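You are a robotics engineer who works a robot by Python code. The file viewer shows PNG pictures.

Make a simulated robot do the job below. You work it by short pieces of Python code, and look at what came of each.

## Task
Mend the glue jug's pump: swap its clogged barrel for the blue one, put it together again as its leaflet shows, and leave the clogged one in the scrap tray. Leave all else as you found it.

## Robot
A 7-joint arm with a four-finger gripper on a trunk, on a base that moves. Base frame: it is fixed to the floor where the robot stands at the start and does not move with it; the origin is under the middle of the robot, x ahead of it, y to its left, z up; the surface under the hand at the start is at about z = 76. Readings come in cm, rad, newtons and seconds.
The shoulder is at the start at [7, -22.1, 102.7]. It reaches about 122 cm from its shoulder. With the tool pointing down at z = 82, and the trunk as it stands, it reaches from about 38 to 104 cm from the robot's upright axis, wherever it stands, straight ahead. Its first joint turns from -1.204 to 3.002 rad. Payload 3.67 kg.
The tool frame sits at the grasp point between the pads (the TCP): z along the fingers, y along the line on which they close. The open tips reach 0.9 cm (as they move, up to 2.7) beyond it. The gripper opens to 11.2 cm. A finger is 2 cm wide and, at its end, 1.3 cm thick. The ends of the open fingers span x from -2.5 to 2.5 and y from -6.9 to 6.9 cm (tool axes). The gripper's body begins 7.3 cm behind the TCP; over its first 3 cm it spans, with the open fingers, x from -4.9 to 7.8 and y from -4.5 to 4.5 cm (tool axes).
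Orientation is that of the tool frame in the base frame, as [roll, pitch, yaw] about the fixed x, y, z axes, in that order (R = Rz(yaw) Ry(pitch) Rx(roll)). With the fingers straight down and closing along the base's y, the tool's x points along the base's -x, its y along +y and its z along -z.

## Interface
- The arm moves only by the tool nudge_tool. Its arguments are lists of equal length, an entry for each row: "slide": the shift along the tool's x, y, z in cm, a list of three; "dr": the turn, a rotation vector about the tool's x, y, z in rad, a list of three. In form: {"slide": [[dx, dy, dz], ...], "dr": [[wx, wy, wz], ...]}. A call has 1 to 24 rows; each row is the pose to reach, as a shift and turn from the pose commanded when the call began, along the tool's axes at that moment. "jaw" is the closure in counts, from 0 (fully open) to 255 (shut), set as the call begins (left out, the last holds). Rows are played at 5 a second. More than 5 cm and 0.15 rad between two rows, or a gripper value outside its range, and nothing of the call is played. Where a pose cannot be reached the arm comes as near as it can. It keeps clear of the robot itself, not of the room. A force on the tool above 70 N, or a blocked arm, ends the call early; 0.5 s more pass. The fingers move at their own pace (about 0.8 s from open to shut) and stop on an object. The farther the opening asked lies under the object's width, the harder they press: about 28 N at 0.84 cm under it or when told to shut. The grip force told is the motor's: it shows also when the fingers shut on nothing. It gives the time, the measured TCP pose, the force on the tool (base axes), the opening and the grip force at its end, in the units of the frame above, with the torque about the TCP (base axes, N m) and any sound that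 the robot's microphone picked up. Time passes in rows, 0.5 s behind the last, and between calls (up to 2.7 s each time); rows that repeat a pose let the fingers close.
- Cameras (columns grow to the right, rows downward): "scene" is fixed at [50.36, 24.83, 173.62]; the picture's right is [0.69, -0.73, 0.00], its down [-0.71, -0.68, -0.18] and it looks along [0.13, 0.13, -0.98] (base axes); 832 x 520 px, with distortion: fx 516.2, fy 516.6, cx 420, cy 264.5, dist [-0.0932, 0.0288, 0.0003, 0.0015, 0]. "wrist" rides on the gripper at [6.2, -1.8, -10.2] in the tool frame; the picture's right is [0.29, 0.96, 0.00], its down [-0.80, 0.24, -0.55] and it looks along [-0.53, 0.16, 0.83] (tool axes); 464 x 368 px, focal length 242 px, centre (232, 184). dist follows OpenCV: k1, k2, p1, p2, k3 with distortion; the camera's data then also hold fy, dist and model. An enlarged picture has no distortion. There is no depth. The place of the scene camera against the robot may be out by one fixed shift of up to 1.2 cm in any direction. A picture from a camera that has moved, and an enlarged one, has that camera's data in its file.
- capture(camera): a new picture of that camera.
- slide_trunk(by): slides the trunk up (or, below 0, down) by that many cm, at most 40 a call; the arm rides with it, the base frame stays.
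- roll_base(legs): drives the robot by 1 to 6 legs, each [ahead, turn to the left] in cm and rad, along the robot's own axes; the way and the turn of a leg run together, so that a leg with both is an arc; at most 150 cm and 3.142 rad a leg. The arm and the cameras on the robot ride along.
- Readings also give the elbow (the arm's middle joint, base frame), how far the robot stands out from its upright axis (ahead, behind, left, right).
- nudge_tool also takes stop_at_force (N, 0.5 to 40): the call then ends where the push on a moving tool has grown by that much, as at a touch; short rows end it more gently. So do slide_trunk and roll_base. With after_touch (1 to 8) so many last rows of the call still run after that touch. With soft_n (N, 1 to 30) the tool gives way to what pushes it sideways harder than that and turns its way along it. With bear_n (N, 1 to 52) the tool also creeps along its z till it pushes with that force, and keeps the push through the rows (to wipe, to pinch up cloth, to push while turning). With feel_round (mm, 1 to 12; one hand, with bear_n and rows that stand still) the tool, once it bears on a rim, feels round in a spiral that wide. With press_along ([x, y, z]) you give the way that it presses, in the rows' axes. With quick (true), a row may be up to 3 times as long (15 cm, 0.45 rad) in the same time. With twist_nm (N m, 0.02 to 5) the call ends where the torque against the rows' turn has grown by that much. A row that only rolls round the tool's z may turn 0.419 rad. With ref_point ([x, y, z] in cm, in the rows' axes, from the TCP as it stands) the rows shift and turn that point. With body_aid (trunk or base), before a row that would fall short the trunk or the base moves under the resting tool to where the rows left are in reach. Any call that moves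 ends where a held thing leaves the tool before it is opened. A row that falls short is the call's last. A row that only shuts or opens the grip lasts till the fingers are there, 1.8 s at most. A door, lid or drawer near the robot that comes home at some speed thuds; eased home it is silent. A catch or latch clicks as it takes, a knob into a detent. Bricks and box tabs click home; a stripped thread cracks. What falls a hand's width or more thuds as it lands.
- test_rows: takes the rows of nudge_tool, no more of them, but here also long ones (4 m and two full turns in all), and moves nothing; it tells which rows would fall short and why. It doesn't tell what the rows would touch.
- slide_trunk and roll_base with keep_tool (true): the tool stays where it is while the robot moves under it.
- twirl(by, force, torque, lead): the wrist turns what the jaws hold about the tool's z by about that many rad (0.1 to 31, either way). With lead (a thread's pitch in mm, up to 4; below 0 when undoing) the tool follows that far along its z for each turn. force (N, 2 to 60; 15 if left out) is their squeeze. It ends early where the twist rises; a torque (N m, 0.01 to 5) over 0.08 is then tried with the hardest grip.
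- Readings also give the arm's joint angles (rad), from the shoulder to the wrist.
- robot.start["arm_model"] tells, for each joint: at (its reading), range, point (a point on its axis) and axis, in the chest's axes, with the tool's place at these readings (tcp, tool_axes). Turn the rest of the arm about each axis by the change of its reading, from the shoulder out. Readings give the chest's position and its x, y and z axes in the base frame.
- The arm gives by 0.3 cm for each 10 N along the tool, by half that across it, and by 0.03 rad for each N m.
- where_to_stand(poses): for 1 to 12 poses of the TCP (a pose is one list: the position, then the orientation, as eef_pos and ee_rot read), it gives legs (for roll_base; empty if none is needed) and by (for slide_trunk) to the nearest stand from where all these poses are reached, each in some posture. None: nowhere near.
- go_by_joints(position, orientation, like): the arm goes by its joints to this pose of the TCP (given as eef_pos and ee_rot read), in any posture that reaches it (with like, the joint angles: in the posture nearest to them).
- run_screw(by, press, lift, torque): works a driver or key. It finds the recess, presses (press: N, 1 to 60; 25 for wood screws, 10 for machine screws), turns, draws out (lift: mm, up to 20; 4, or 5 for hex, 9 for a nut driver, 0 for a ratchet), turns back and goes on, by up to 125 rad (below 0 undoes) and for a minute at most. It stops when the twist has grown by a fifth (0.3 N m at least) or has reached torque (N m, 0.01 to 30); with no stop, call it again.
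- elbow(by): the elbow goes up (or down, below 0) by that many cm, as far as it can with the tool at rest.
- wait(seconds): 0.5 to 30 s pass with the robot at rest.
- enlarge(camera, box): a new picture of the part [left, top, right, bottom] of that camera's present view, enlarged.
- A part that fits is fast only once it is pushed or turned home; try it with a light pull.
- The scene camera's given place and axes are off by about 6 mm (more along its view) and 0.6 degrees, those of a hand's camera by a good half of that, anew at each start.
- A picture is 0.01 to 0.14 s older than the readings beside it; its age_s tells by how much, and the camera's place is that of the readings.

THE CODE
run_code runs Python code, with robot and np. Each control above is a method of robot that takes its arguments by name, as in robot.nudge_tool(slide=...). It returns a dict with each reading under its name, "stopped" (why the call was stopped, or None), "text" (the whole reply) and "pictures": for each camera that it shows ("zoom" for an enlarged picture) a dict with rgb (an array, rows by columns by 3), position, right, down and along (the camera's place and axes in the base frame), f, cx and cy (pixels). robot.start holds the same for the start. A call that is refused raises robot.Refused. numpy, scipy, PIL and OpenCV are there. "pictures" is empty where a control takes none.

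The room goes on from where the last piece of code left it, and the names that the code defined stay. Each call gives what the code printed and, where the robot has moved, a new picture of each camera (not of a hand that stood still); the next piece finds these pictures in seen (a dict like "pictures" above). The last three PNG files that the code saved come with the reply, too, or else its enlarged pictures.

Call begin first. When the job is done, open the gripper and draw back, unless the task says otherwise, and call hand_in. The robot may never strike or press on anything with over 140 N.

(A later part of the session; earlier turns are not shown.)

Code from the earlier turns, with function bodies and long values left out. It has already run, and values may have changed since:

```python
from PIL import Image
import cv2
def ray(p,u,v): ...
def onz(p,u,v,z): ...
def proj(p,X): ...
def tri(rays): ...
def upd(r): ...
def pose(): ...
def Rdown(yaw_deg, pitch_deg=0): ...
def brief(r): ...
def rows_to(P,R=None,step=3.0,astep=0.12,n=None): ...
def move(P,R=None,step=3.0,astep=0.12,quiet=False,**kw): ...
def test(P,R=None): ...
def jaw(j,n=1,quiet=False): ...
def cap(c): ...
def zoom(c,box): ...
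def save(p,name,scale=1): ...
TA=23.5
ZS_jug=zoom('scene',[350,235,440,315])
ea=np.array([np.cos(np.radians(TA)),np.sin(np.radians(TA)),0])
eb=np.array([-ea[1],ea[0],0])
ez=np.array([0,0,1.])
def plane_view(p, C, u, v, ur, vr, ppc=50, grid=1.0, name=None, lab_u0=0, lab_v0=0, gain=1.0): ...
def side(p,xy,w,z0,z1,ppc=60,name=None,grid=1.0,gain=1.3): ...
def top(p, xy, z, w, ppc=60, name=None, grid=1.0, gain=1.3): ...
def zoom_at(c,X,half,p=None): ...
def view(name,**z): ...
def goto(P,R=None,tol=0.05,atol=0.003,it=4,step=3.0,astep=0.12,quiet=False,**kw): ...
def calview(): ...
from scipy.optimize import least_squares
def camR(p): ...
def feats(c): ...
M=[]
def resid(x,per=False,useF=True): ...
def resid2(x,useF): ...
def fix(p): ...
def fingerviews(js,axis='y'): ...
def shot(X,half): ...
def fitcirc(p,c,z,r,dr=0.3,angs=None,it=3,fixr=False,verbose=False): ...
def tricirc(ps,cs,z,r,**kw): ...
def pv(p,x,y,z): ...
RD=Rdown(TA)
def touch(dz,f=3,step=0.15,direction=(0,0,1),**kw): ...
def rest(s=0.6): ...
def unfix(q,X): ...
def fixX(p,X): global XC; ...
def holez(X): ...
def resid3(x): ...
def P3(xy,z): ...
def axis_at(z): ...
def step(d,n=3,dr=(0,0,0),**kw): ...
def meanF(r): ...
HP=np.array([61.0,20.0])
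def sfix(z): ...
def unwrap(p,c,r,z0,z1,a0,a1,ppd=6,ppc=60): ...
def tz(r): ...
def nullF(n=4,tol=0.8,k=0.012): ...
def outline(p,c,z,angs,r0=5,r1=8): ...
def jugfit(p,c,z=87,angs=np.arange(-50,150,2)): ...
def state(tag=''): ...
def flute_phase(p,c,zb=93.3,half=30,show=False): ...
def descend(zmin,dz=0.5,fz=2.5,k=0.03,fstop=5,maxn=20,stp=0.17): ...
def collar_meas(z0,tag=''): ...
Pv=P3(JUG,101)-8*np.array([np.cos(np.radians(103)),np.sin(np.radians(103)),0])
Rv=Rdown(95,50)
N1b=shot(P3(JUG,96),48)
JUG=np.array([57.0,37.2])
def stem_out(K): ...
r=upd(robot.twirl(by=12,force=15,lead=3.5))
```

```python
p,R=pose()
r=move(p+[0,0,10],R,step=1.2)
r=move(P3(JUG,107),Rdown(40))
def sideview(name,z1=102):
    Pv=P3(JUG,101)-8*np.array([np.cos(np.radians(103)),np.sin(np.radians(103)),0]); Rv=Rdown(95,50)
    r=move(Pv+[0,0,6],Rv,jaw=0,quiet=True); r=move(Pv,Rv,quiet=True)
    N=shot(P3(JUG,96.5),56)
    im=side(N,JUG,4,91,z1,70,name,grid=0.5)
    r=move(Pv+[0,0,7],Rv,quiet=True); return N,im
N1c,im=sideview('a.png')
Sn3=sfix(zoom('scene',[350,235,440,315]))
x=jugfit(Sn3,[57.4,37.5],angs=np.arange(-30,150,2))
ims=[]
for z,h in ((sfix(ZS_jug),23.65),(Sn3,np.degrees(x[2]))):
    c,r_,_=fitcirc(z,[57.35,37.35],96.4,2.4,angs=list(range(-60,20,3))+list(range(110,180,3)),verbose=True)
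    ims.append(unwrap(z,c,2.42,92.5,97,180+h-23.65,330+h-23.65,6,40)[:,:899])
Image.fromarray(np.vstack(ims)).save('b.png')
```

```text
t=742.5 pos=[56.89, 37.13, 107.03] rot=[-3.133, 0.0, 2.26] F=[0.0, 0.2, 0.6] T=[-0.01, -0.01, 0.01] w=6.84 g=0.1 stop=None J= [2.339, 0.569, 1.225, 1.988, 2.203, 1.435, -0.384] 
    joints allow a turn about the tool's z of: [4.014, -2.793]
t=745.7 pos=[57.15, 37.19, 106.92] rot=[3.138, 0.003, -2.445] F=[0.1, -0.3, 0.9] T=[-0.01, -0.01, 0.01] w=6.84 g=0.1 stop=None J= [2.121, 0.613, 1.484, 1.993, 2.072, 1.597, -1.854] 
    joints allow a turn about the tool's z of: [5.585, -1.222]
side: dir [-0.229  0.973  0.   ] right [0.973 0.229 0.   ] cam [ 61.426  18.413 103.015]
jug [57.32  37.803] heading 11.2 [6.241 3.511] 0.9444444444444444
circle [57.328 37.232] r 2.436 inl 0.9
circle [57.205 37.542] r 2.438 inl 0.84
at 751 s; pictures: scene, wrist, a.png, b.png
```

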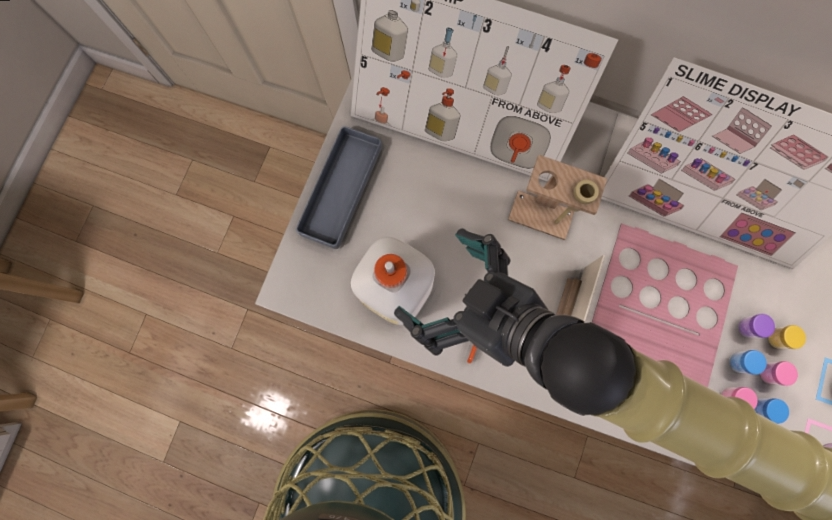

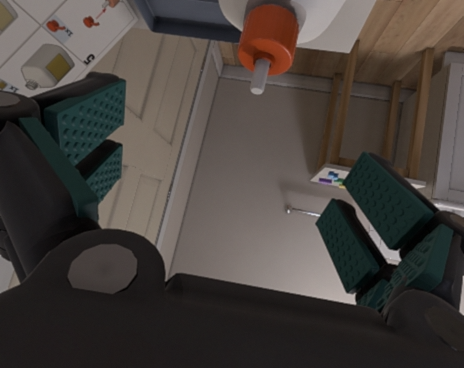

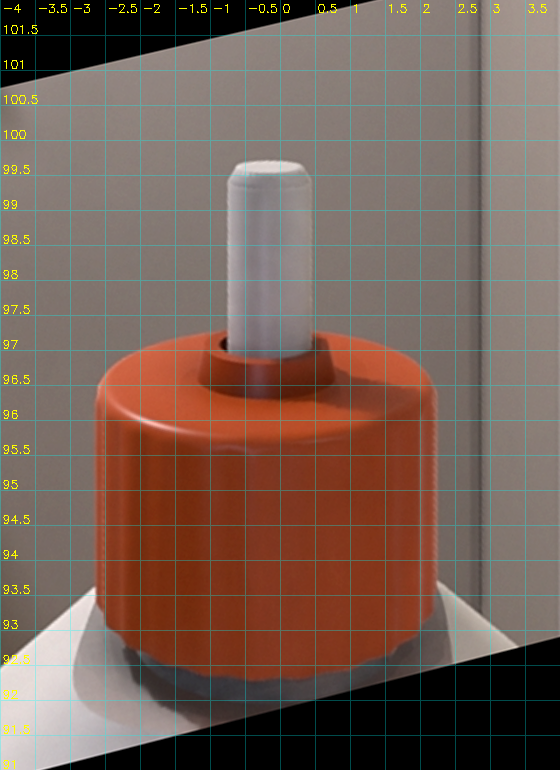

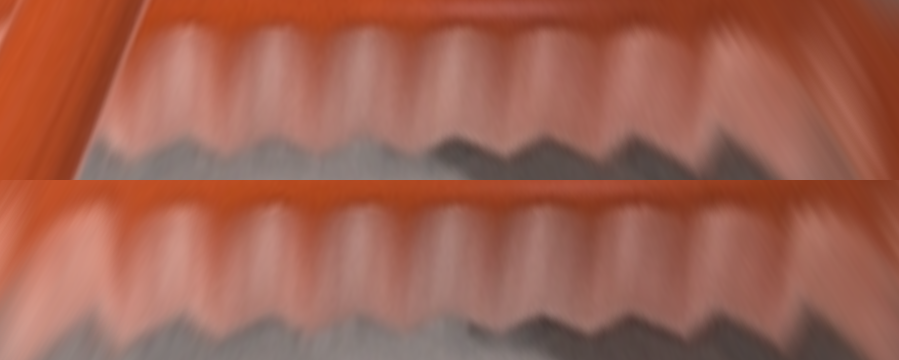

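```python
JUG=np.array([56.9,37.2])
r=move(P3(JUG,108),Rdown(11),jaw=115)
r=goto(P3(JUG,104),Rdown(11),it=0)
r=goto(P3(JUG,96.9),Rdown(11),it=2,step=0.8,stop_at_force=4)
r=jaw(153,2); r=jaw(255,3); z=state()
for i in range(9):
    r=step([0,0,-0.1],3); F=meanF(r); print(r['eef_pos'],F,tz(r),r['width'])
    if F[2]<-16.5: break
n=14
r=upd(robot.nudge_tool(slide=[[0,0,0]]*n,dr=[[0,0,-0.03*(i+1)] for i in range(n)],twist_nm=0.25)); brief(r); z=state()
for i in range(9):
    r=step([0,0,0.1],3); F=meanF(r); print(r['eef_pos'],F,tz(r),r['width'])
    if F[2]>-2: break
z=state()
```

```text
t=753.9 pos=[56.96, 37.23, 108.03] rot=[-3.141, -0.009, -2.959] F=[-0.3, -1.2, -0.3] T=[0.0, 0.04, 0.01] w=6.18 g=0.1 stop=None J= [2.18, 0.6, 1.44, 1.969, 2.124, 1.583, -1.37] 
    joints allow a turn about the tool's z of: [5.061, -1.745]
t=754.6 pos=[56.84, 37.38, 103.83] rot=[-3.141, 0.005, -2.949] F=[-0.8, -0.2, 0.5] T=[0.01, -0.01, -0.01] w=6.18 g=0.1 stop=None J= [2.149, 0.602, 1.408, 2.018, 2.066, 1.531, -1.354] 
    joints allow a turn about the tool's z of: [5.061, -1.745]
t=759.4 pos=[56.91, 37.2, 96.91] rot=[3.135, 0.004, -2.947] F=[0.3, 0.5, 0.2] T=[0.01, 0.01, 0.03] w=6.18 g=0.1 stop=None J= [2.075, 0.613, 1.36, 2.079, 1.969, 1.45, -1.321] 
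    joints allow a turn about the tool's z of: [5.061, -1.745]
t=760.1 pos=[56.89, 37.17, 97.0] rot=[3.135, 0.003, -2.947] F=[-1.5, 0.3, 1.8] T=[0.0, 0.04, -0.01] w=4.61 g=2.9 stop=None J= [2.077, 0.614, 1.36, 2.079, 1.97, 1.452, -1.321] 
    mean force: [-0.78, 0.08, 1.22] joints allow a turn about the tool's z of: [5.061, -1.745]
t=761.1 pos=[56.9, 37.18, 97.0] rot=[3.135, 0.004, -2.947] F=[-1.5, 0.4, 0.4] T=[0.2, 0.09, 0.03] w=4.61 g=26.1 stop=None J= [2.077, 0.614, 1.36, 2.079, 1.97, 1.452, -1.321] 
    mean force: [-1.07, 0.67, 0.81] joints allow a turn about the tool's z of: [5.061, -1.745]
 yaw 11.1 jug 11.4 ribs 7.7 z 97.0
[56.9, 37.18, 97.0] [-0.87  0.53  0.24] [0.24, 0.1, 0.04] 4.61
[56.9, 37.18, 97.0] [-1.85  0.6  -2.47] [0.26, 0.12, 0.03] 4.61
[56.9, 37.18, 97.0] [-2.51  0.24 -8.46] [0.26, 0.07, -0.03] 4.61
[56.9, 37.17, 97.0] [ -2.53  -0.06 -10.74] [0.27, 0.11, 0.05] 4.61
[56.9, 37.17, 97.0] [ -2.51  -0.26 -10.76] [0.25, 0.12, 0.03] 4.61
[56.92, 37.17, 97.01] [ -2.54  -0.14 -13.05] [0.23, 0.11, 0.05] 4.61
[57.01, 37.25, 97.03] [ -1.56  -0.13 -16.92] [0.17, 0.13, 0.07] 4.61
t=769.2 pos=[57.02, 37.26, 97.03] rot=[3.137, 0.006, -2.528] F=[-0.6, 0.8, -18.0] T=[0.03, 0.0, 0.0] w=4.61 g=25.7 stop=None J= [2.039, 0.62, 1.405, 2.08, 1.951, 1.484, -1.726] 
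    joints allow a turn about the tool's z of: [5.411, -1.396]
 yaw 35.2 jug 125.3 ribs 3.3 z 97.03
[57.03, 37.28, 97.04] [ -1.83  -0.41 -14.7 ] [0.03, 0.0, 0.04] 4.61
[57.01, 37.26, 97.03] [  0.2   -0.97 -11.9 ] [0.08, -0.03, 0.04] 4.61
[57.01, 37.26, 97.03] [ -2.15  -0.76 -11.57] [0.0, -0.02, -0.03] 4.61
[57.01, 37.26, 97.03] [-2.85 -0.41 -9.08] [0.04, 0.02, 0.0] 4.61
[57.01, 37.26, 97.03] [-2.62 -0.93 -6.42] [0.06, 0.0, -0.04] 4.61
[57.01, 37.26, 97.03] [-2.51  0.4  -3.15] [0.01, 0.01, 0.02] 4.61
[57.01, 37.26, 97.03] [-2.02  0.47 -0.02] [0.03, -0.03, 0.02] 4.61
 yaw 35.2 jug 125.3 ribs 3.2 z 97.03
at 774 s; pictures: scene, wrist, 852_zoom.png, 861_zoom.png, 869_zoom.png
```

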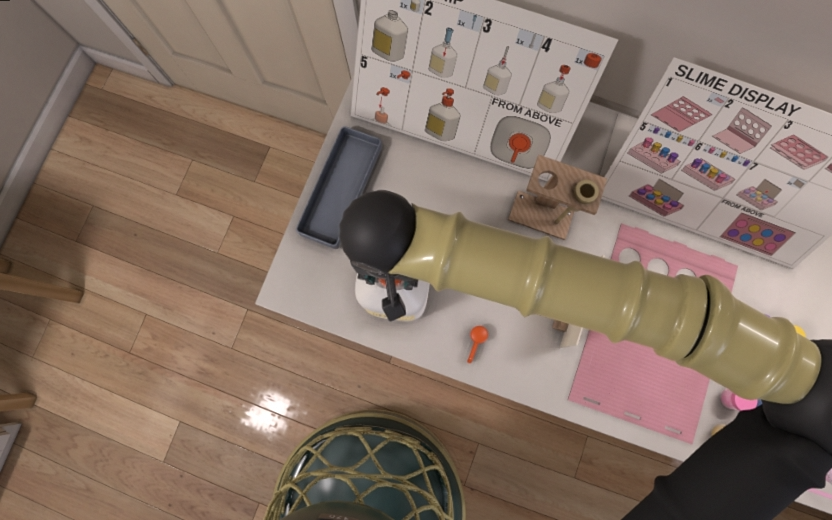

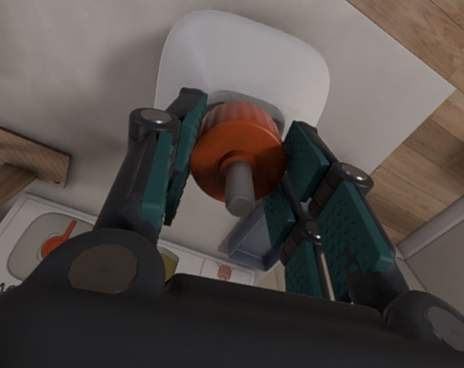

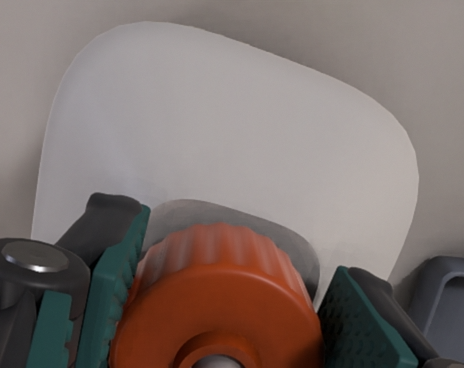

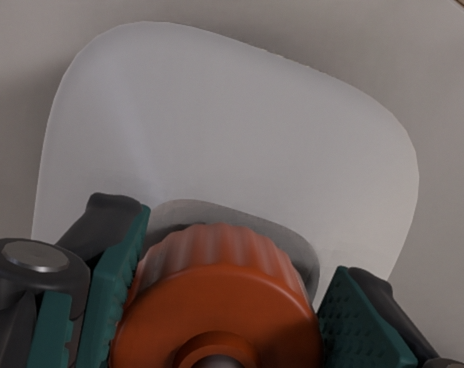

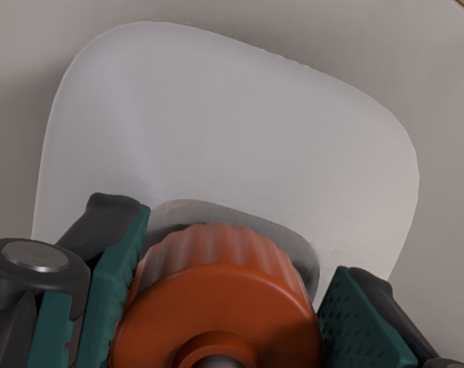

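```python
r=upd(robot.nudge_tool(slide=[[0,0,0]]*6,dr=[[0,0,0]]*6,bear_n=16)); brief(r); z=state()
r=upd(robot.nudge_tool(slide=[[0,0,0]],dr=[[0,0,0.2]],twist_nm=0.7)); brief(r); z=state()
```

```text
t=775.4 pos=[57.01, 37.26, 97.03] rot=[3.137, 0.006, -2.528] F=[0.7, 0.0, 17.5] T=[-0.11, 0.03, 0.02] w=4.61 g=26.1 stop=None J= [2.039, 0.62, 1.401, 2.077, 1.95, 1.484, -1.73] 
    mean force: [-0.44, 0.51, 14.33] joints allow a turn about the tool's z of: [5.411, -1.222]
 yaw 35.2 jug 125.3 ribs 3.4 z 97.03
t=776.1 pos=[56.91, 37.17, 96.79] rot=[3.141, 0.011, -2.717] F=[-1.8, -0.1, 12.1] T=[-0.11, 0.04, 0.48] w=4.65 g=27.9 stop=None J= [2.059, 0.614, 1.375, 2.079, 1.955, 1.466, -1.543] 
    joints allow a turn about the tool's z of: [5.236, -1.571]
 yaw 24.3 jug 33.3 ribs 2.9 z 96.79
at 776 s; pictures: scene, wrist, 872_zoom.png, 874_zoom.png
```

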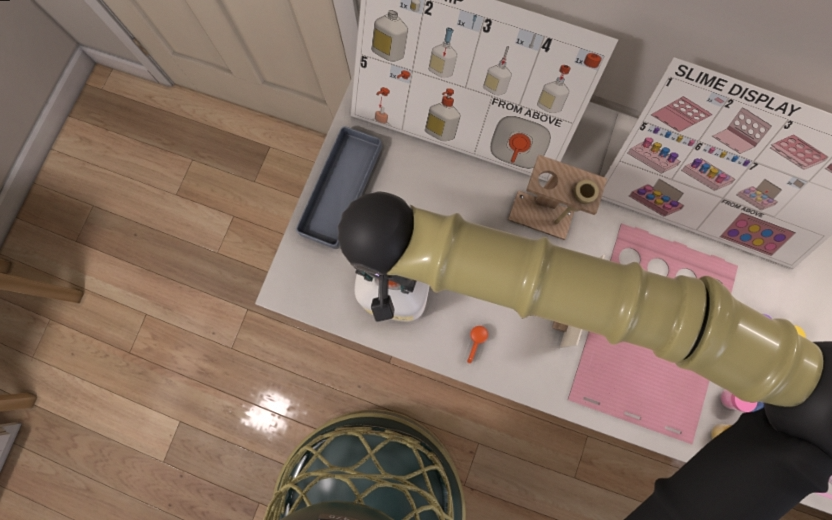

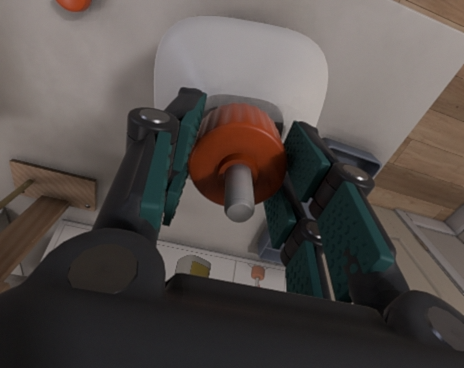

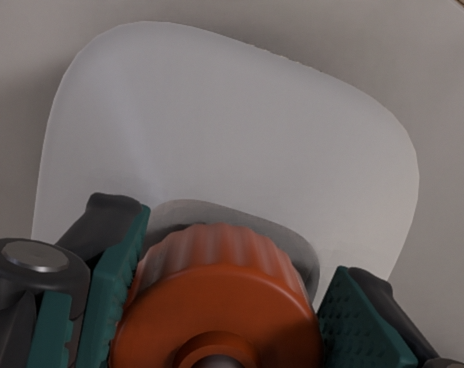

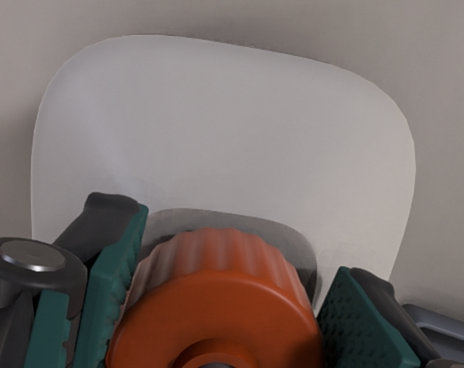

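```python
r=step([0,0,-0.35],2); brief(r); r=jaw(125,2)
r=goto(P3([56.97,37.2],96.9),Rdown(33),it=1)
r=jaw(153,2); r=jaw(255,3); z=state()
for i in range(6):
    r=step([0,0,-0.1],2); F=meanF(r)
    if F[2]<-9: break
print(F)
n=8
r=upd(robot.nudge_tool(slide=[[0,0,0]]*n,dr=[[0,0,np.radians(9.8)*(i+1)/n] for i in range(n)],twist_nm=0.45)); brief(r); z=state()
for i in range(7):
    r=step([0,0,0.1],2); F=meanF(r)
    if F[2]>-2: break
r=jaw(115,2); z=state()
r=move(pose()[0]+[0,0,10],step=1.2)
r=move(P3(HP,107),RD)
Sn4=sfix(zoom('scene',[350,235,440,315]))
x=jugfit(Sn4,[57.4,37.5],angs=np.arange(-30,150,2))
```

```text
t=776.6 pos=[56.92, 37.17, 96.79] rot=[3.142, 0.008, -2.723] F=[-2.7, 2.8, 3.2] T=[-0.11, -0.02, 0.19] w=4.65 g=27.7 stop=None J= [2.059, 0.614, 1.374, 2.08, 1.957, 1.464, -1.538] 
    joints allow a turn about the tool's z of: [5.236, -1.571]
t=777.8 pos=[56.96, 37.15, 96.78] rot=[3.142, 0.008, -2.723] F=[-0.4, 0.9, 0.7] T=[0.01, -0.01, 0.03] w=5.67 g=0.2 stop=None J= [2.059, 0.614, 1.374, 2.08, 1.957, 1.464, -1.538] 
    mean force: [-0.47, 0.22, -0.17] joints allow a turn about the tool's z of: [5.236, -1.571]
t=779.0 pos=[56.92, 37.13, 96.94] rot=[-3.141, -0.007, -2.567] F=[-0.1, -0.2, 0.2] T=[0.01, 0.0, -0.06] w=5.67 g=0.0 stop=None J= [2.046, 0.614, 1.393, 2.073, 1.965, 1.482, -1.693] 
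    joints allow a turn about the tool's z of: [5.411, -1.396]
t=779.8 pos=[56.88, 37.08, 96.93] rot=[3.141, -0.007, -2.567] F=[-0.3, 2.0, 0.0] T=[0.01, -0.02, 0.01] w=4.66 g=3.0 stop=None J= [2.046, 0.616, 1.393, 2.075, 1.965, 1.482, -1.691] 
    mean force: [-0.19, 1.0, 0.46] joints allow a turn about the tool's z of: [5.411, -1.396]
t=780.8 pos=[56.87, 37.08, 96.94] rot=[-3.141, -0.007, -2.567] F=[-1.6, 0.4, 1.2] T=[-0.1, -0.06, 0.02] w=4.66 g=25.7 stop=None J= [2.046, 0.616, 1.393, 2.075, 1.965, 1.482, -1.693] 
    mean force: [-1.25, 1.15, 0.36] joints allow a turn about the tool's z of: [5.411, -1.396]
 yaw 32.9 jug 33.0 ribs 2.2 z 96.94
[ -0.4  -2.2 -11.1]
t=785.2 pos=[56.99, 37.12, 96.9] rot=[-3.141, -0.008, -2.733] F=[-2.7, 0.2, -12.8] T=[-0.05, 0.0, -0.03] w=4.66 g=25.8 stop=None J= [2.063, 0.614, 1.37, 2.072, 1.976, 1.466, -1.538] 
    joints allow a turn about the tool's z of: [5.236, -1.571]
 yaw 23.4 jug 23.8 ribs 6.9 z 96.9
t=788.0 pos=[57.0, 37.31, 96.93] rot=[-3.141, -0.008, -2.735] F=[-0.5, 0.5, 0.3] T=[0.01, 0.0, -0.01] w=6.12 g=0.1 stop=None J= [2.063, 0.613, 1.37, 2.072, 1.976, 1.464, -1.536] 
    mean force: [0.41, -0.75, -0.5] joints allow a turn about the tool's z of: [5.236, -1.571]
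 yaw 23.3 jug 23.4 ribs 8.9 z 96.93
t=790.4 pos=[56.89, 36.94, 106.9] rot=[-3.141, -0.01, -2.735] F=[-0.1, 0.6, 0.0] T=[0.04, -0.03, 0.02] w=6.12 g=0.0 stop=None J= [2.154, 0.609, 1.45, 1.986, 2.103, 1.583, -1.58] 
    joints allow a turn about the tool's z of: [5.236, -1.571]
t=792.1 pos=[60.98, 20.19, 106.93] rot=[3.139, 0.007, -2.737] F=[-0.1, -0.5, -0.4] T=[0.0, 0.01, -0.02] w=6.12 g=0.1 stop=None J= [2.217, 0.963, 1.454, 2.199, 2.107, 1.689, -1.686] 
    joints allow a turn about the tool's z of: [5.061, -1.396]
jug [57.58  37.842] heading 23.71 [6.249 3.513] 0.9555555555555556
at 792 s; pictures: scene, wrist, 889_zoom.png, 895_zoom.png, 898_zoom.png
```

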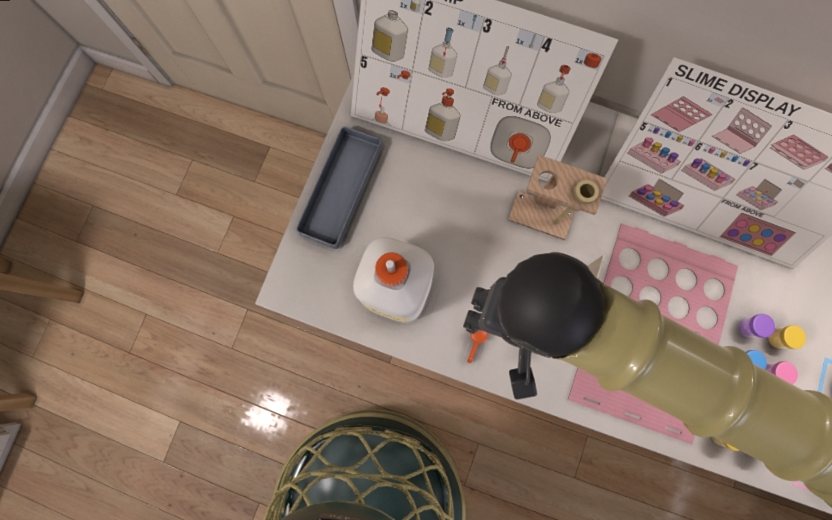

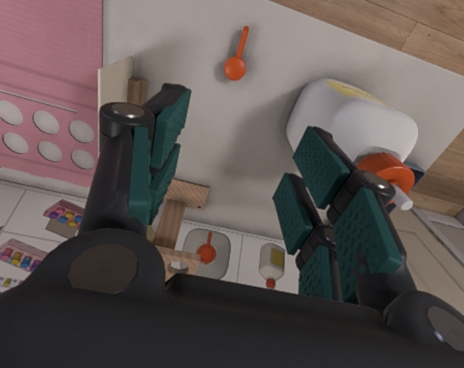

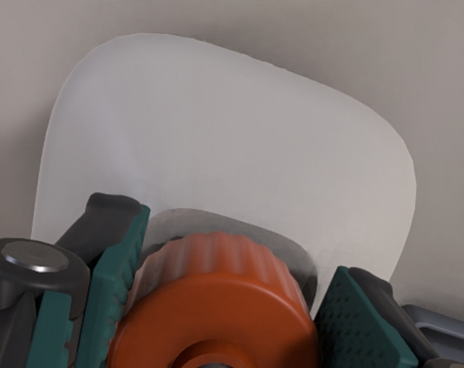

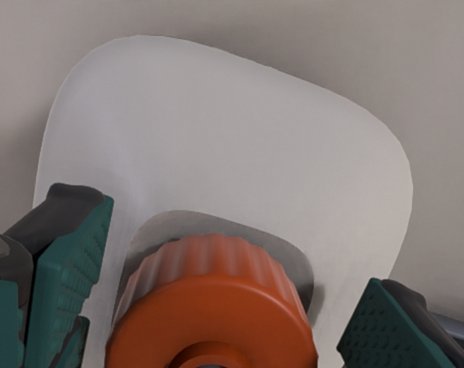

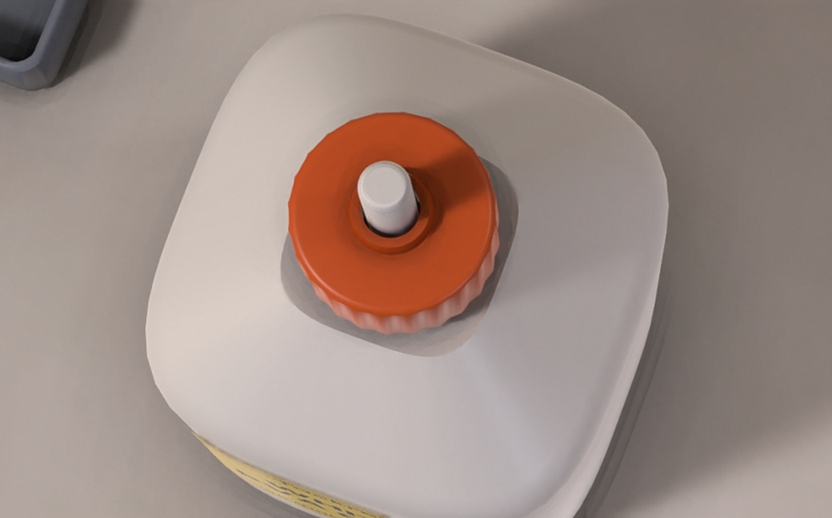

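```python
HP=np.array([61.06,20.13])
r=jaw(135,1)
r=goto(P3(HP,84),RD,it=1)
H4=shot(P3(HP,78),45); c,_,_=fitcirc(H4,HP,78.35,1.6,angs=range(-60,110,4),verbose=True)
r=goto(P3(HP,79.1),RD,it=2,step=0.6,stop_at_force=4)
H5=shot(P3(HP,78),70); c,_,_=fitcirc(H5,HP,78.35,1.6,angs=range(-60,110,4),verbose=True); print(axis_at(78))
r=jaw(175,2); r=jaw(192,3); r=jaw(220,3)
HEAD_UP=pose()
r=move(pose()[0]+[0,0,4],step=0.8); r=rest()
H6=shot(pose()[0]-[0,0,1],70)
def headintool(H):
    p,R=pose(); c,rr,inl=fitcirc(H,p[:2],p[2]-0.8,1.6,angs=range(-30,80,3),fixr=True); print('head in tool',R.inv().apply(np.r_[c,p[2]-0.8]-p),inl)
headintool(H6)
```

```text
t=792.6 pos=[60.93, 20.21, 106.89] rot=[3.141, 0.007, -2.737] F=[-0.5, -0.1, 0.1] T=[0.0, -0.02, -0.03] w=5.33 g=0.1 stop=None J= [2.217, 0.962, 1.452, 2.199, 2.107, 1.689, -1.684] 
    mean force: [0.03, 0.66, -0.17] joints allow a turn about the tool's z of: [5.061, -1.396]
t=795.1 pos=[61.3, 20.18, 84.2] rot=[-3.138, -0.008, -2.735] F=[-0.1, -0.3, -0.2] T=[-0.02, 0.02, 0.03] w=5.33 g=0.2 stop=None J= [1.953, 1.0, 1.248, 2.358, 1.723, 1.433, -1.62] 
    joints allow a turn about the tool's z of: [4.538, -1.396]
circle [60.896 20.104] r 1.557 inl 1.0
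t=799.4 pos=[61.03, 20.23, 79.17] rot=[-3.14, 0.001, -2.733] F=[0.4, 0.0, -0.4] T=[0.01, -0.01, -0.01] w=5.33 g=0.0 stop=None J= [1.894, 0.99, 1.189, 2.367, 1.614, 1.37, -1.593] 
    joints allow a turn about the tool's z of: [4.538, -1.396]
circle [60.985 20.168] r 1.545 inl 1.0
[61.042 20.229 78.   ]
t=800.7 pos=[61.07, 20.2, 79.14] rot=[3.142, 0.0, -2.723] F=[-0.4, -0.4, 0.7] T=[0.0, 0.03, 0.02] w=3.51 g=0.1 stop=None J= [1.892, 0.991, 1.187, 2.367, 1.614, 1.37, -1.602] 
    mean force: [0.26, -0.27, 0.16] joints allow a turn about the tool's z of: [4.538, -1.396]
t=801.7 pos=[61.04, 20.25, 79.13] rot=[3.142, 0.0, -2.723] F=[-0.3, -1.2, 0.6] T=[0.01, 0.0, -0.03] w=2.96 g=4.6 stop=None J= [1.892, 0.99, 1.187, 2.367, 1.614, 1.368, -1.602] 
    mean force: [0.02, -0.09, 0.5] joints allow a turn about the tool's z of: [4.538, -1.396]
t=802.7 pos=[61.1, 20.09, 79.04] rot=[3.14, 0.0, -2.723] F=[0.0, -0.1, 1.3] T=[0.03, 0.03, -0.02] w=2.96 g=26.9 stop=None J= [1.892, 0.991, 1.187, 2.367, 1.614, 1.368, -1.604] 
    mean force: [-0.11, 0.12, 0.64] joints allow a turn about the tool's z of: [4.538, -1.396]
t=804.2 pos=[61.07, 20.12, 82.89] rot=[3.14, 0.0, -2.723] F=[-0.8, -0.2, -0.3] T=[0.01, 0.01, -0.01] w=2.96 g=26.9 stop=None J= [1.923, 1.0, 1.237, 2.365, 1.681, 1.414, -1.616] 
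    joints allow a turn about the tool's z of: [4.538, -1.396]
t=804.8 pos=[61.06, 20.12, 82.88] rot=[3.14, 0.0, -2.723] F=[0.7, 0.6, 1.0] T=[-0.03, 0.03, 0.01] w=2.96 g=26.5 stop=None J= [1.923, 1.0, 1.237, 2.365, 1.681, 1.414, -1.616] 
    mean force: [0.38, 0.09, 0.0]
head in tool [0.027 0.067 0.8  ] 1.0
at 805 s; pictures: scene, wrist, 905_zoom.png, 911_zoom.png, 919_zoom.png
```

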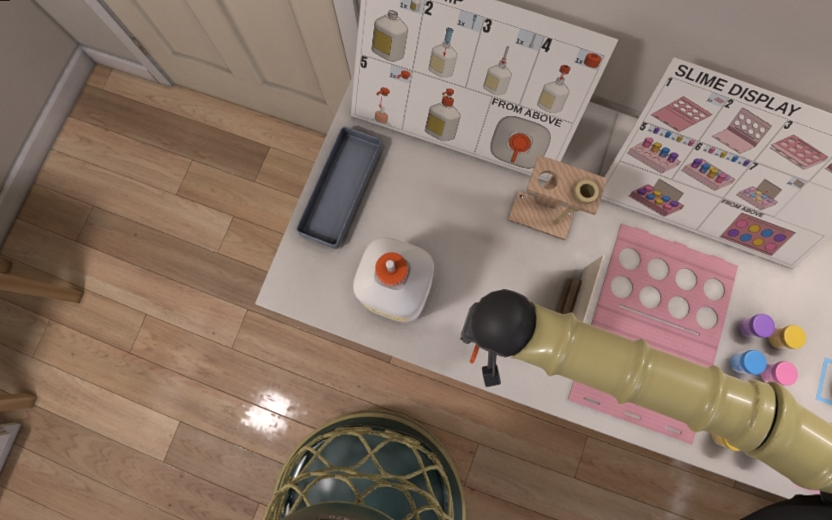

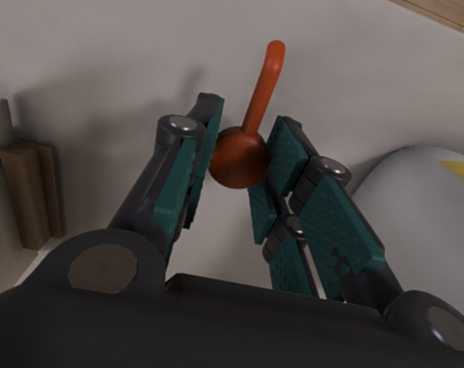

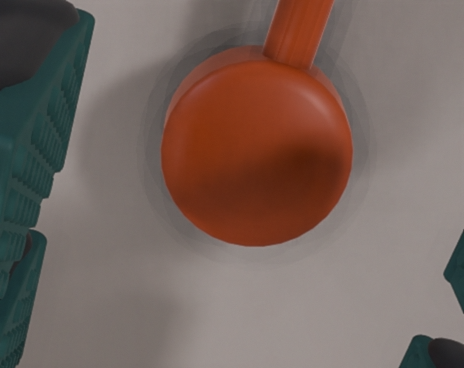

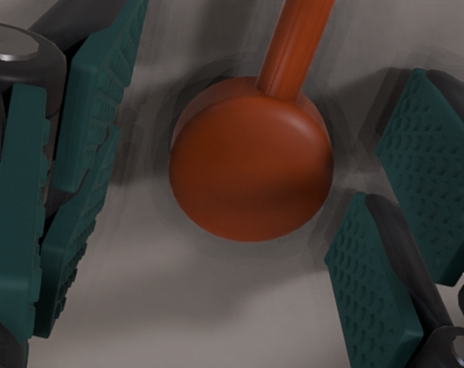

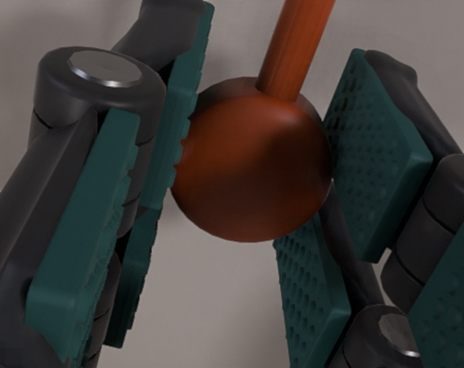

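```python
JUG=np.array([57.08,37.3])
r=move(P3(HP,107.5),RD)
r=goto(P3(JUG,107.5),RD,it=0,step=1.5)
r=goto(P3(JUG,106.3),RD,it=2,step=0.5)
def stemrel(name=None):
    H=shot(P3(JUG,98.8),32); p,R=pose(); a=axis_at(99.55)
    c,rr,inl=fitcirc(H,a[:2],99.55,0.48,dr=0.12,angs=range(0,360,6))
    im=top(H,a[:2],99.55,1.6,150,grid=0.5); cv2.circle(im,(240,240),int(0.48*150),(0,255,0),1)
    if name: Image.fromarray(im).save(name)
    print('stem',c,round(rr,3),inl,'axis',a,'diff',c-a[:2]); return c-a[:2]
d=stemrel('a.png')
```

```text
t=807.5 pos=[60.81, 20.29, 107.47] rot=[3.14, 0.002, -2.733] F=[0.4, 0.4, 0.0] T=[-0.01, -0.02, 0.01] w=2.96 g=26.5 stop=None J= [2.227, 0.956, 1.447, 2.197, 2.115, 1.688, -1.686] 
    joints allow a turn about the tool's z of: [5.061, -1.396]
t=810.4 pos=[57.17, 37.29, 107.53] rot=[3.14, 0.002, -2.733] F=[0.8, -0.7, -0.3] T=[0.02, -0.06, 0.0] w=2.96 g=26.7 stop=None J= [2.169, 0.602, 1.442, 1.976, 2.101, 1.583, -1.592] 
    joints allow a turn about the tool's z of: [5.236, -1.571]
t=812.6 pos=[57.08, 37.31, 106.32] rot=[-3.141, -0.003, -2.733] F=[-0.8, -0.4, -0.3] T=[0.01, 0.02, -0.01] w=2.96 g=26.3 stop=None J= [2.157, 0.602, 1.435, 1.984, 2.096, 1.571, -1.588] 
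    joints allow a turn about the tool's z of: [5.236, -1.571]
stem [57.07  37.269] 0.426 0.65 axis [57.063 37.308 99.55 ] diff [ 0.007 -0.039]
at 813 s; pictures: scene, wrist, a.png
```

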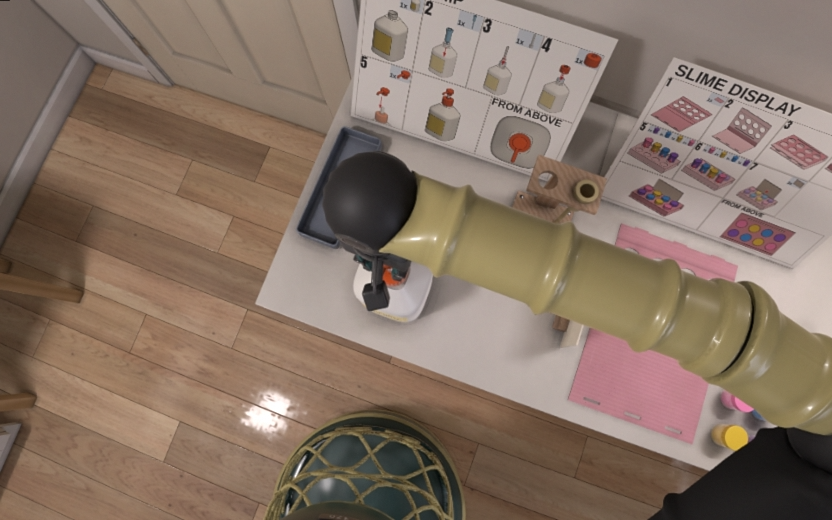

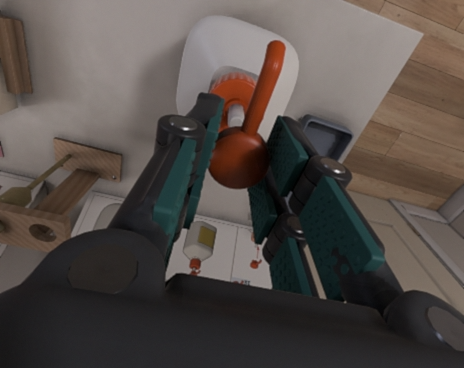

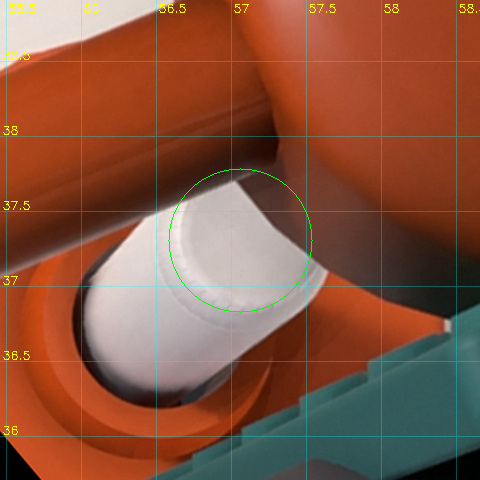

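```python
r=touch(3.0,3,0.25)
if not r['stopped']: r=touch(1.9,3,0.08)
r=rest()
```

```text
t=815.9 pos=[57.15, 37.24, 103.36] rot=[-3.141, -0.003, -2.733] F=[0.4, -0.9, 1.0] T=[-0.02, 0.03, 0.01] w=2.94 g=26.5 stop=None J= [2.128, 0.609, 1.419, 2.014, 2.059, 1.543, -1.574] 
    joints allow a turn about the tool's z of: [5.236, -1.571]
t=819.5 pos=[57.21, 37.19, 102.42] rot=[-3.139, -0.003, -2.733] F=[-0.4, 0.0, -0.3] T=[-0.01, 0.01, 0.01] w=2.94 g=26.4 stop=stopped in row 15: the force on the tool changed by as much as was asked; the commanded pose now lies on the row's line, as far along as the tool got J= [2.119, 0.609, 1.41, 2.023, 2.046, 1.529, -1.569] 
    joints allow a turn about the tool's z of: [5.236, -1.571] stopped in row 15: the force on the tool changed by as much as was asked; the commanded pose now lies on the row's line, as far along as the tool got
t=820.1 pos=[57.21, 37.2, 102.42] rot=[-3.139, -0.003, -2.733] F=[0.3, -0.3, 0.2] T=[0.02, -0.02, -0.02] w=2.94 g=26.5 stop=None J= [2.119, 0.609, 1.41, 2.023, 2.046, 1.529, -1.569] 
    mean force: [-0.32, -0.06, -0.13]
at 820 s; pictures: scene, wrist
```

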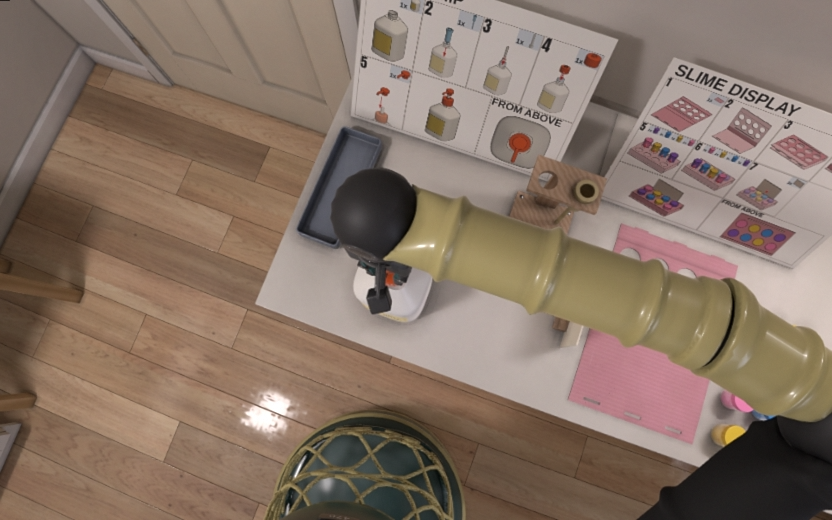

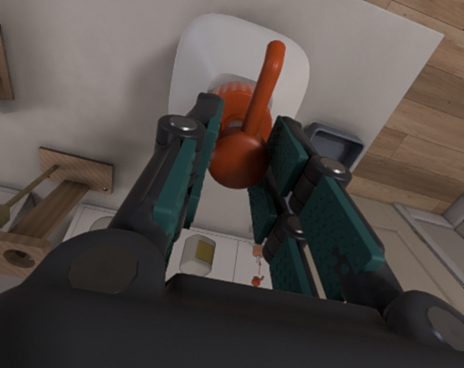

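```python
def heard(r): return [l for l in r['text'].split('\n') if 'heard' in l]
for i in range(16):
    r=step([0,0,0.1],3); F=meanF(r); print(r['eef_pos'],F,tz(r),r['width'],heard(r))
    if F[2]>14: break
H7=shot(pose()[0]-[0,0,1],70); headintool(H7)
```

```text
[57.26, 37.18, 102.4] [0.12 0.59 2.11] [0.04, -0.02, -0.02] 2.94 []
[57.26, 37.17, 102.4] [0.17 0.21 2.65] [-0.02, -0.03, 0.02] 2.94 []
[57.29, 37.25, 102.19] [ 0.56 -0.04  3.45] [0.02, -0.02, -0.01] 2.94 []
[57.23, 37.22, 102.22] [0.63 0.01 5.13] [0.0, -0.03, 0.02] 2.94 []
[57.05, 37.23, 102.15] [-0.15  0.96  6.29] [-0.02, -0.01, -0.02] 2.94 []
[57.19, 37.17, 102.13] [0.46 0.19 7.92] [0.01, 0.0, 0.0] 2.94 []
[57.21, 37.15, 102.11] [0.41 0.56 9.57] [0.03, 0.01, 0.0] 2.94 []
[57.24, 37.25, 102.1] [ 0.85  0.52 10.57] [-0.01, -0.01, -0.02] 2.94 []
[57.19, 37.34, 101.81] [0.06 0.47 7.72] [0.01, -0.01, 0.0] 2.94 []
[57.15, 37.34, 101.65] [0.67 0.82 7.82] [0.05, -0.03, 0.02] 2.94 ['heard: snap']
[57.2, 37.32, 101.6] [0.16 0.57 9.31] [0.04, 0.02, -0.02] 2.94 []
[57.21, 37.16, 101.62] [ 0.48  0.88 11.58] [0.07, -0.01, 0.02] 2.94 []
[57.2, 37.15, 101.61] [ 0.93  1.39 14.25] [0.02, 0.0, -0.01] 2.94 []
head in tool [0.108 0.072 0.8  ] 1.0
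at 830 s; pictures: scene, wrist, 949_zoom.png
```

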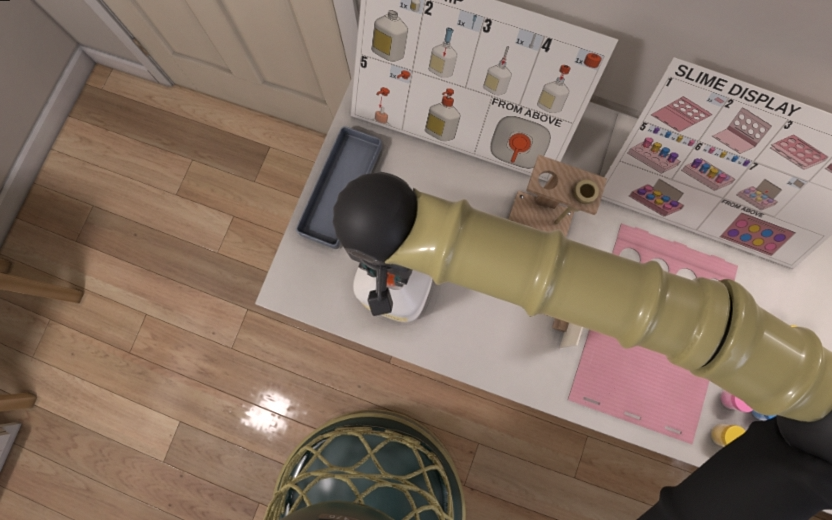

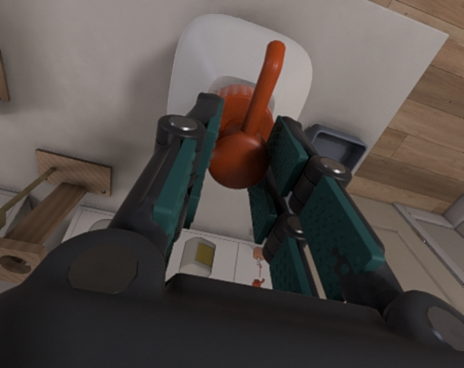

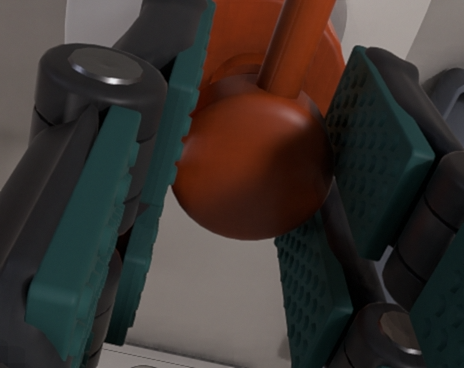

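```python
r=step([0,0,-0.35],3); brief(r)
r=jaw(178,2); r=jaw(130,2)
r=move(pose()[0]+[0,0,7],step=1.0)
N1d,im=sideview('a.png')
r=move([62,45,112],RD)
r=goto([57,54,104],RD,it=0)
T1=shot([64,58,77],95)
r=goto([66,56,104],Rdown(-20),it=0)
T2=shot([64,58,77],110)
def tabview(p,z,ar,br,ppc=22):
    return plane_view(p,[0,0,z],ea,eb,ar,br,ppc,2,gain=1.3)
Image.fromarray(np.vstack([tabview(T1,79,(66,100),(20,36)),tabview(T2,79,(66,100),(20,36))])).save('b.png')
X=np.array([m[4] for m in M]); A=X@ea; B=X@eb
sel=(A>97)&(A<125)&(B>-5)&(B<36)&(X[:,2]>78)&(X[:,2]<112)
s=least_squares(lambda x:x[0]+x[1]*(X[sel,2]-76)+x[2]*B[sel]-A[sel],[98,0.5,0],loss='cauchy',f_scale=0.2); print('leaflet a =',s.x,'top z',np.percentile(X[sel][abs(s.fun)<0.4,2],99.5))
```

```text
t=830.6 pos=[57.23, 37.14, 101.62] rot=[-3.139, -0.004, -2.731] F=[-0.6, 1.3, 3.8] T=[0.07, 0.03, -0.02] w=2.94 g=26.7 stop=None J= [2.112, 0.613, 1.403, 2.033, 2.035, 1.518, -1.566] 
    mean force: [0.22, 1.05, 4.56] joints allow a turn about the tool's z of: [5.236, -1.571]
t=831.8 pos=[57.26, 37.15, 101.62] rot=[3.142, -0.005, -2.732] F=[0.0, 0.2, 0.2] T=[0.04, 0.02, 0.01] w=3.4 g=0.2 stop=None J= [2.112, 0.613, 1.403, 2.032, 2.037, 1.518, -1.566] 
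    mean force: [-0.26, 0.21, 0.04] joints allow a turn about the tool's z of: [5.236, -1.571]
t=832.6 pos=[57.24, 37.15, 101.49] rot=[3.142, -0.005, -2.732] F=[0.3, 0.6, -0.6] T=[-0.01, -0.01, -0.01] w=5.48 g=0.0 stop=None J= [2.112, 0.613, 1.403, 2.032, 2.037, 1.518, -1.567] 
    mean force: [-0.09, 0.13, 0.15] joints allow a turn about the tool's z of: [5.236, -1.571]
t=834.4 pos=[57.06, 37.26, 108.59] rot=[3.14, -0.005, -2.732] F=[-0.4, 0.1, -0.4] T=[0.03, -0.02, 0.01] w=5.48 g=0.0 stop=None J= [2.18, 0.6, 1.45, 1.962, 2.124, 1.597, -1.599] 
    joints allow a turn about the tool's z of: [5.236, -1.571]
side: dir [-0.247  0.969  0.   ] right [0.969 0.247 0.   ] cam [ 61.881  18.453 103.074]
t=843.1 pos=[61.97, 45.04, 112.03] rot=[3.132, -0.005, -2.729] F=[0.3, -0.2, -0.3] T=[0.02, 0.0, 0.01] w=11.2 g=0.1 stop=None J= [2.159, 0.476, 1.443, 1.702, 2.112, 1.646, -1.723] 
    joints allow a turn about the tool's z of: [5.236, -1.396]
t=844.7 pos=[56.95, 53.71, 104.08] rot=[3.14, 0.005, -2.728] F=[0.1, -0.4, 0.8] T=[-0.02, 0.01, 0.0] w=11.2 g=0.0 stop=None J= [2.08, 0.307, 1.403, 1.66, 2.049, 1.531, -1.637] 
    joints allow a turn about the tool's z of: [5.061, -1.396]
t=847.1 pos=[66.12, 56.03, 103.92] rot=[-3.135, -0.002, 2.787] F=[-0.2, 0.2, -0.3] T=[0.04, -0.01, 0.01] w=11.2 g=0.1 stop=None J= [2.107, 0.286, 1.274, 1.466, 2.1, 1.513, -1.084] 
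    joints allow a turn about the tool's z of: [4.538, -1.92]
leaflet a = [97.849  0.559 -0.05 ] top z 100.5660690236247
at 848 s; pictures: scene, wrist, a.png, b.png
```

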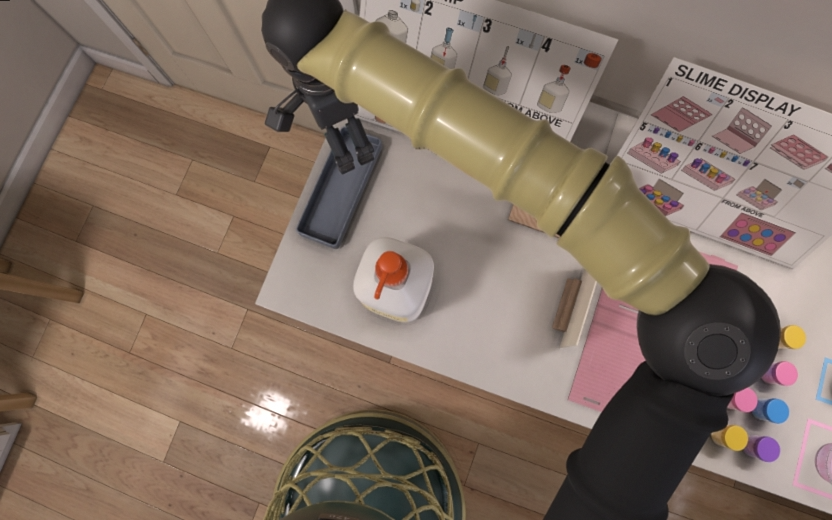

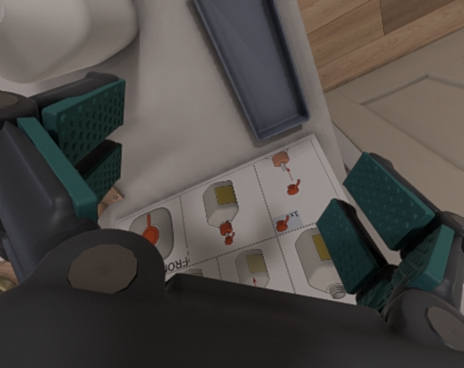

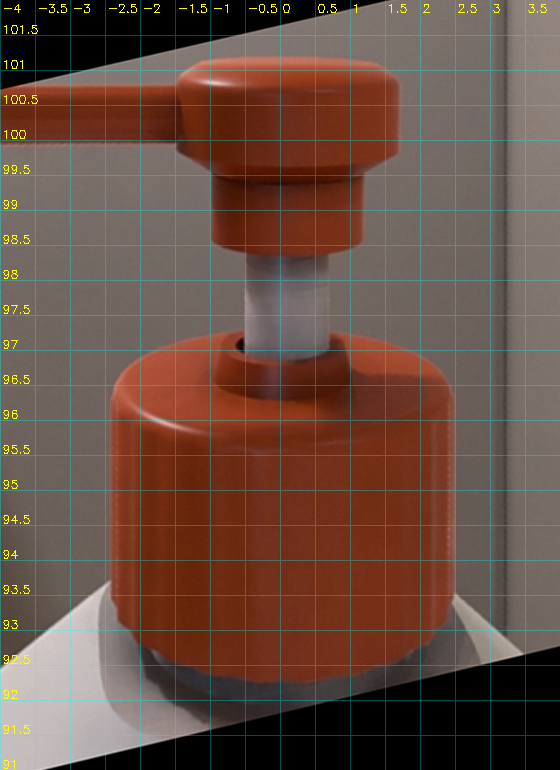

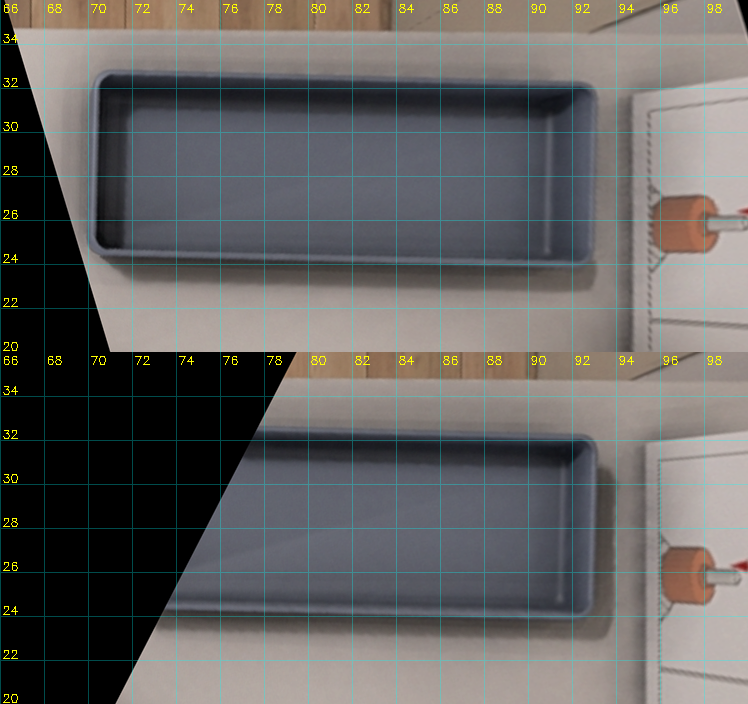

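```python
OLD=np.array([87.15,23.6])
RS=Rdown(TA,87)
def side_tcp(back=0,up=0,R=RS):
    return P3(OLD,95.15)-R.apply([2.2,0,1.9])-back*ea+up*ez
r=move([70,35,114],RD)
print(side_tcp())
for b,u in ((8,15),(8,0),(0,0),(0,22)):
    print(b,u,end=' '); test(side_tcp(b,u),RS)
print(robot.where_to_stand(poses=[list(map(float,np.r_[side_tcp(b,u),RS.as_euler('xyz')])) for b,u in ((5,0),(0,0),(0,22))])['text'])
```

```text
t=849.6 pos=[69.83, 35.05, 113.99] rot=[3.14, 0.008, -2.729] F=[0.5, 0.4, 0.2] T=[0.0, 0.03, 0.02] w=11.2 g=0.1 stop=None J= [2.203, 0.674, 1.412, 1.749, 2.089, 1.716, -1.861] 
    joints allow a turn about the tool's z of: [5.411, -1.222]
[85.516 22.889 97.446]
8 15 every row is in reach
8 0 would fall short: row 11, 12 (row 11: joint 4 at its end (1 is at the shoulder); short by 1.8 cm and 0.105 rad; the last pose is in reach with the trunk moved by 10.0 cm; with body_aid the robot looks for a place from which the rows are in reach)
0 0 every row is in reach
0 22 every row is in reach
legs: []
by: 0.0
at 850 s; pictures: scene, wrist
```

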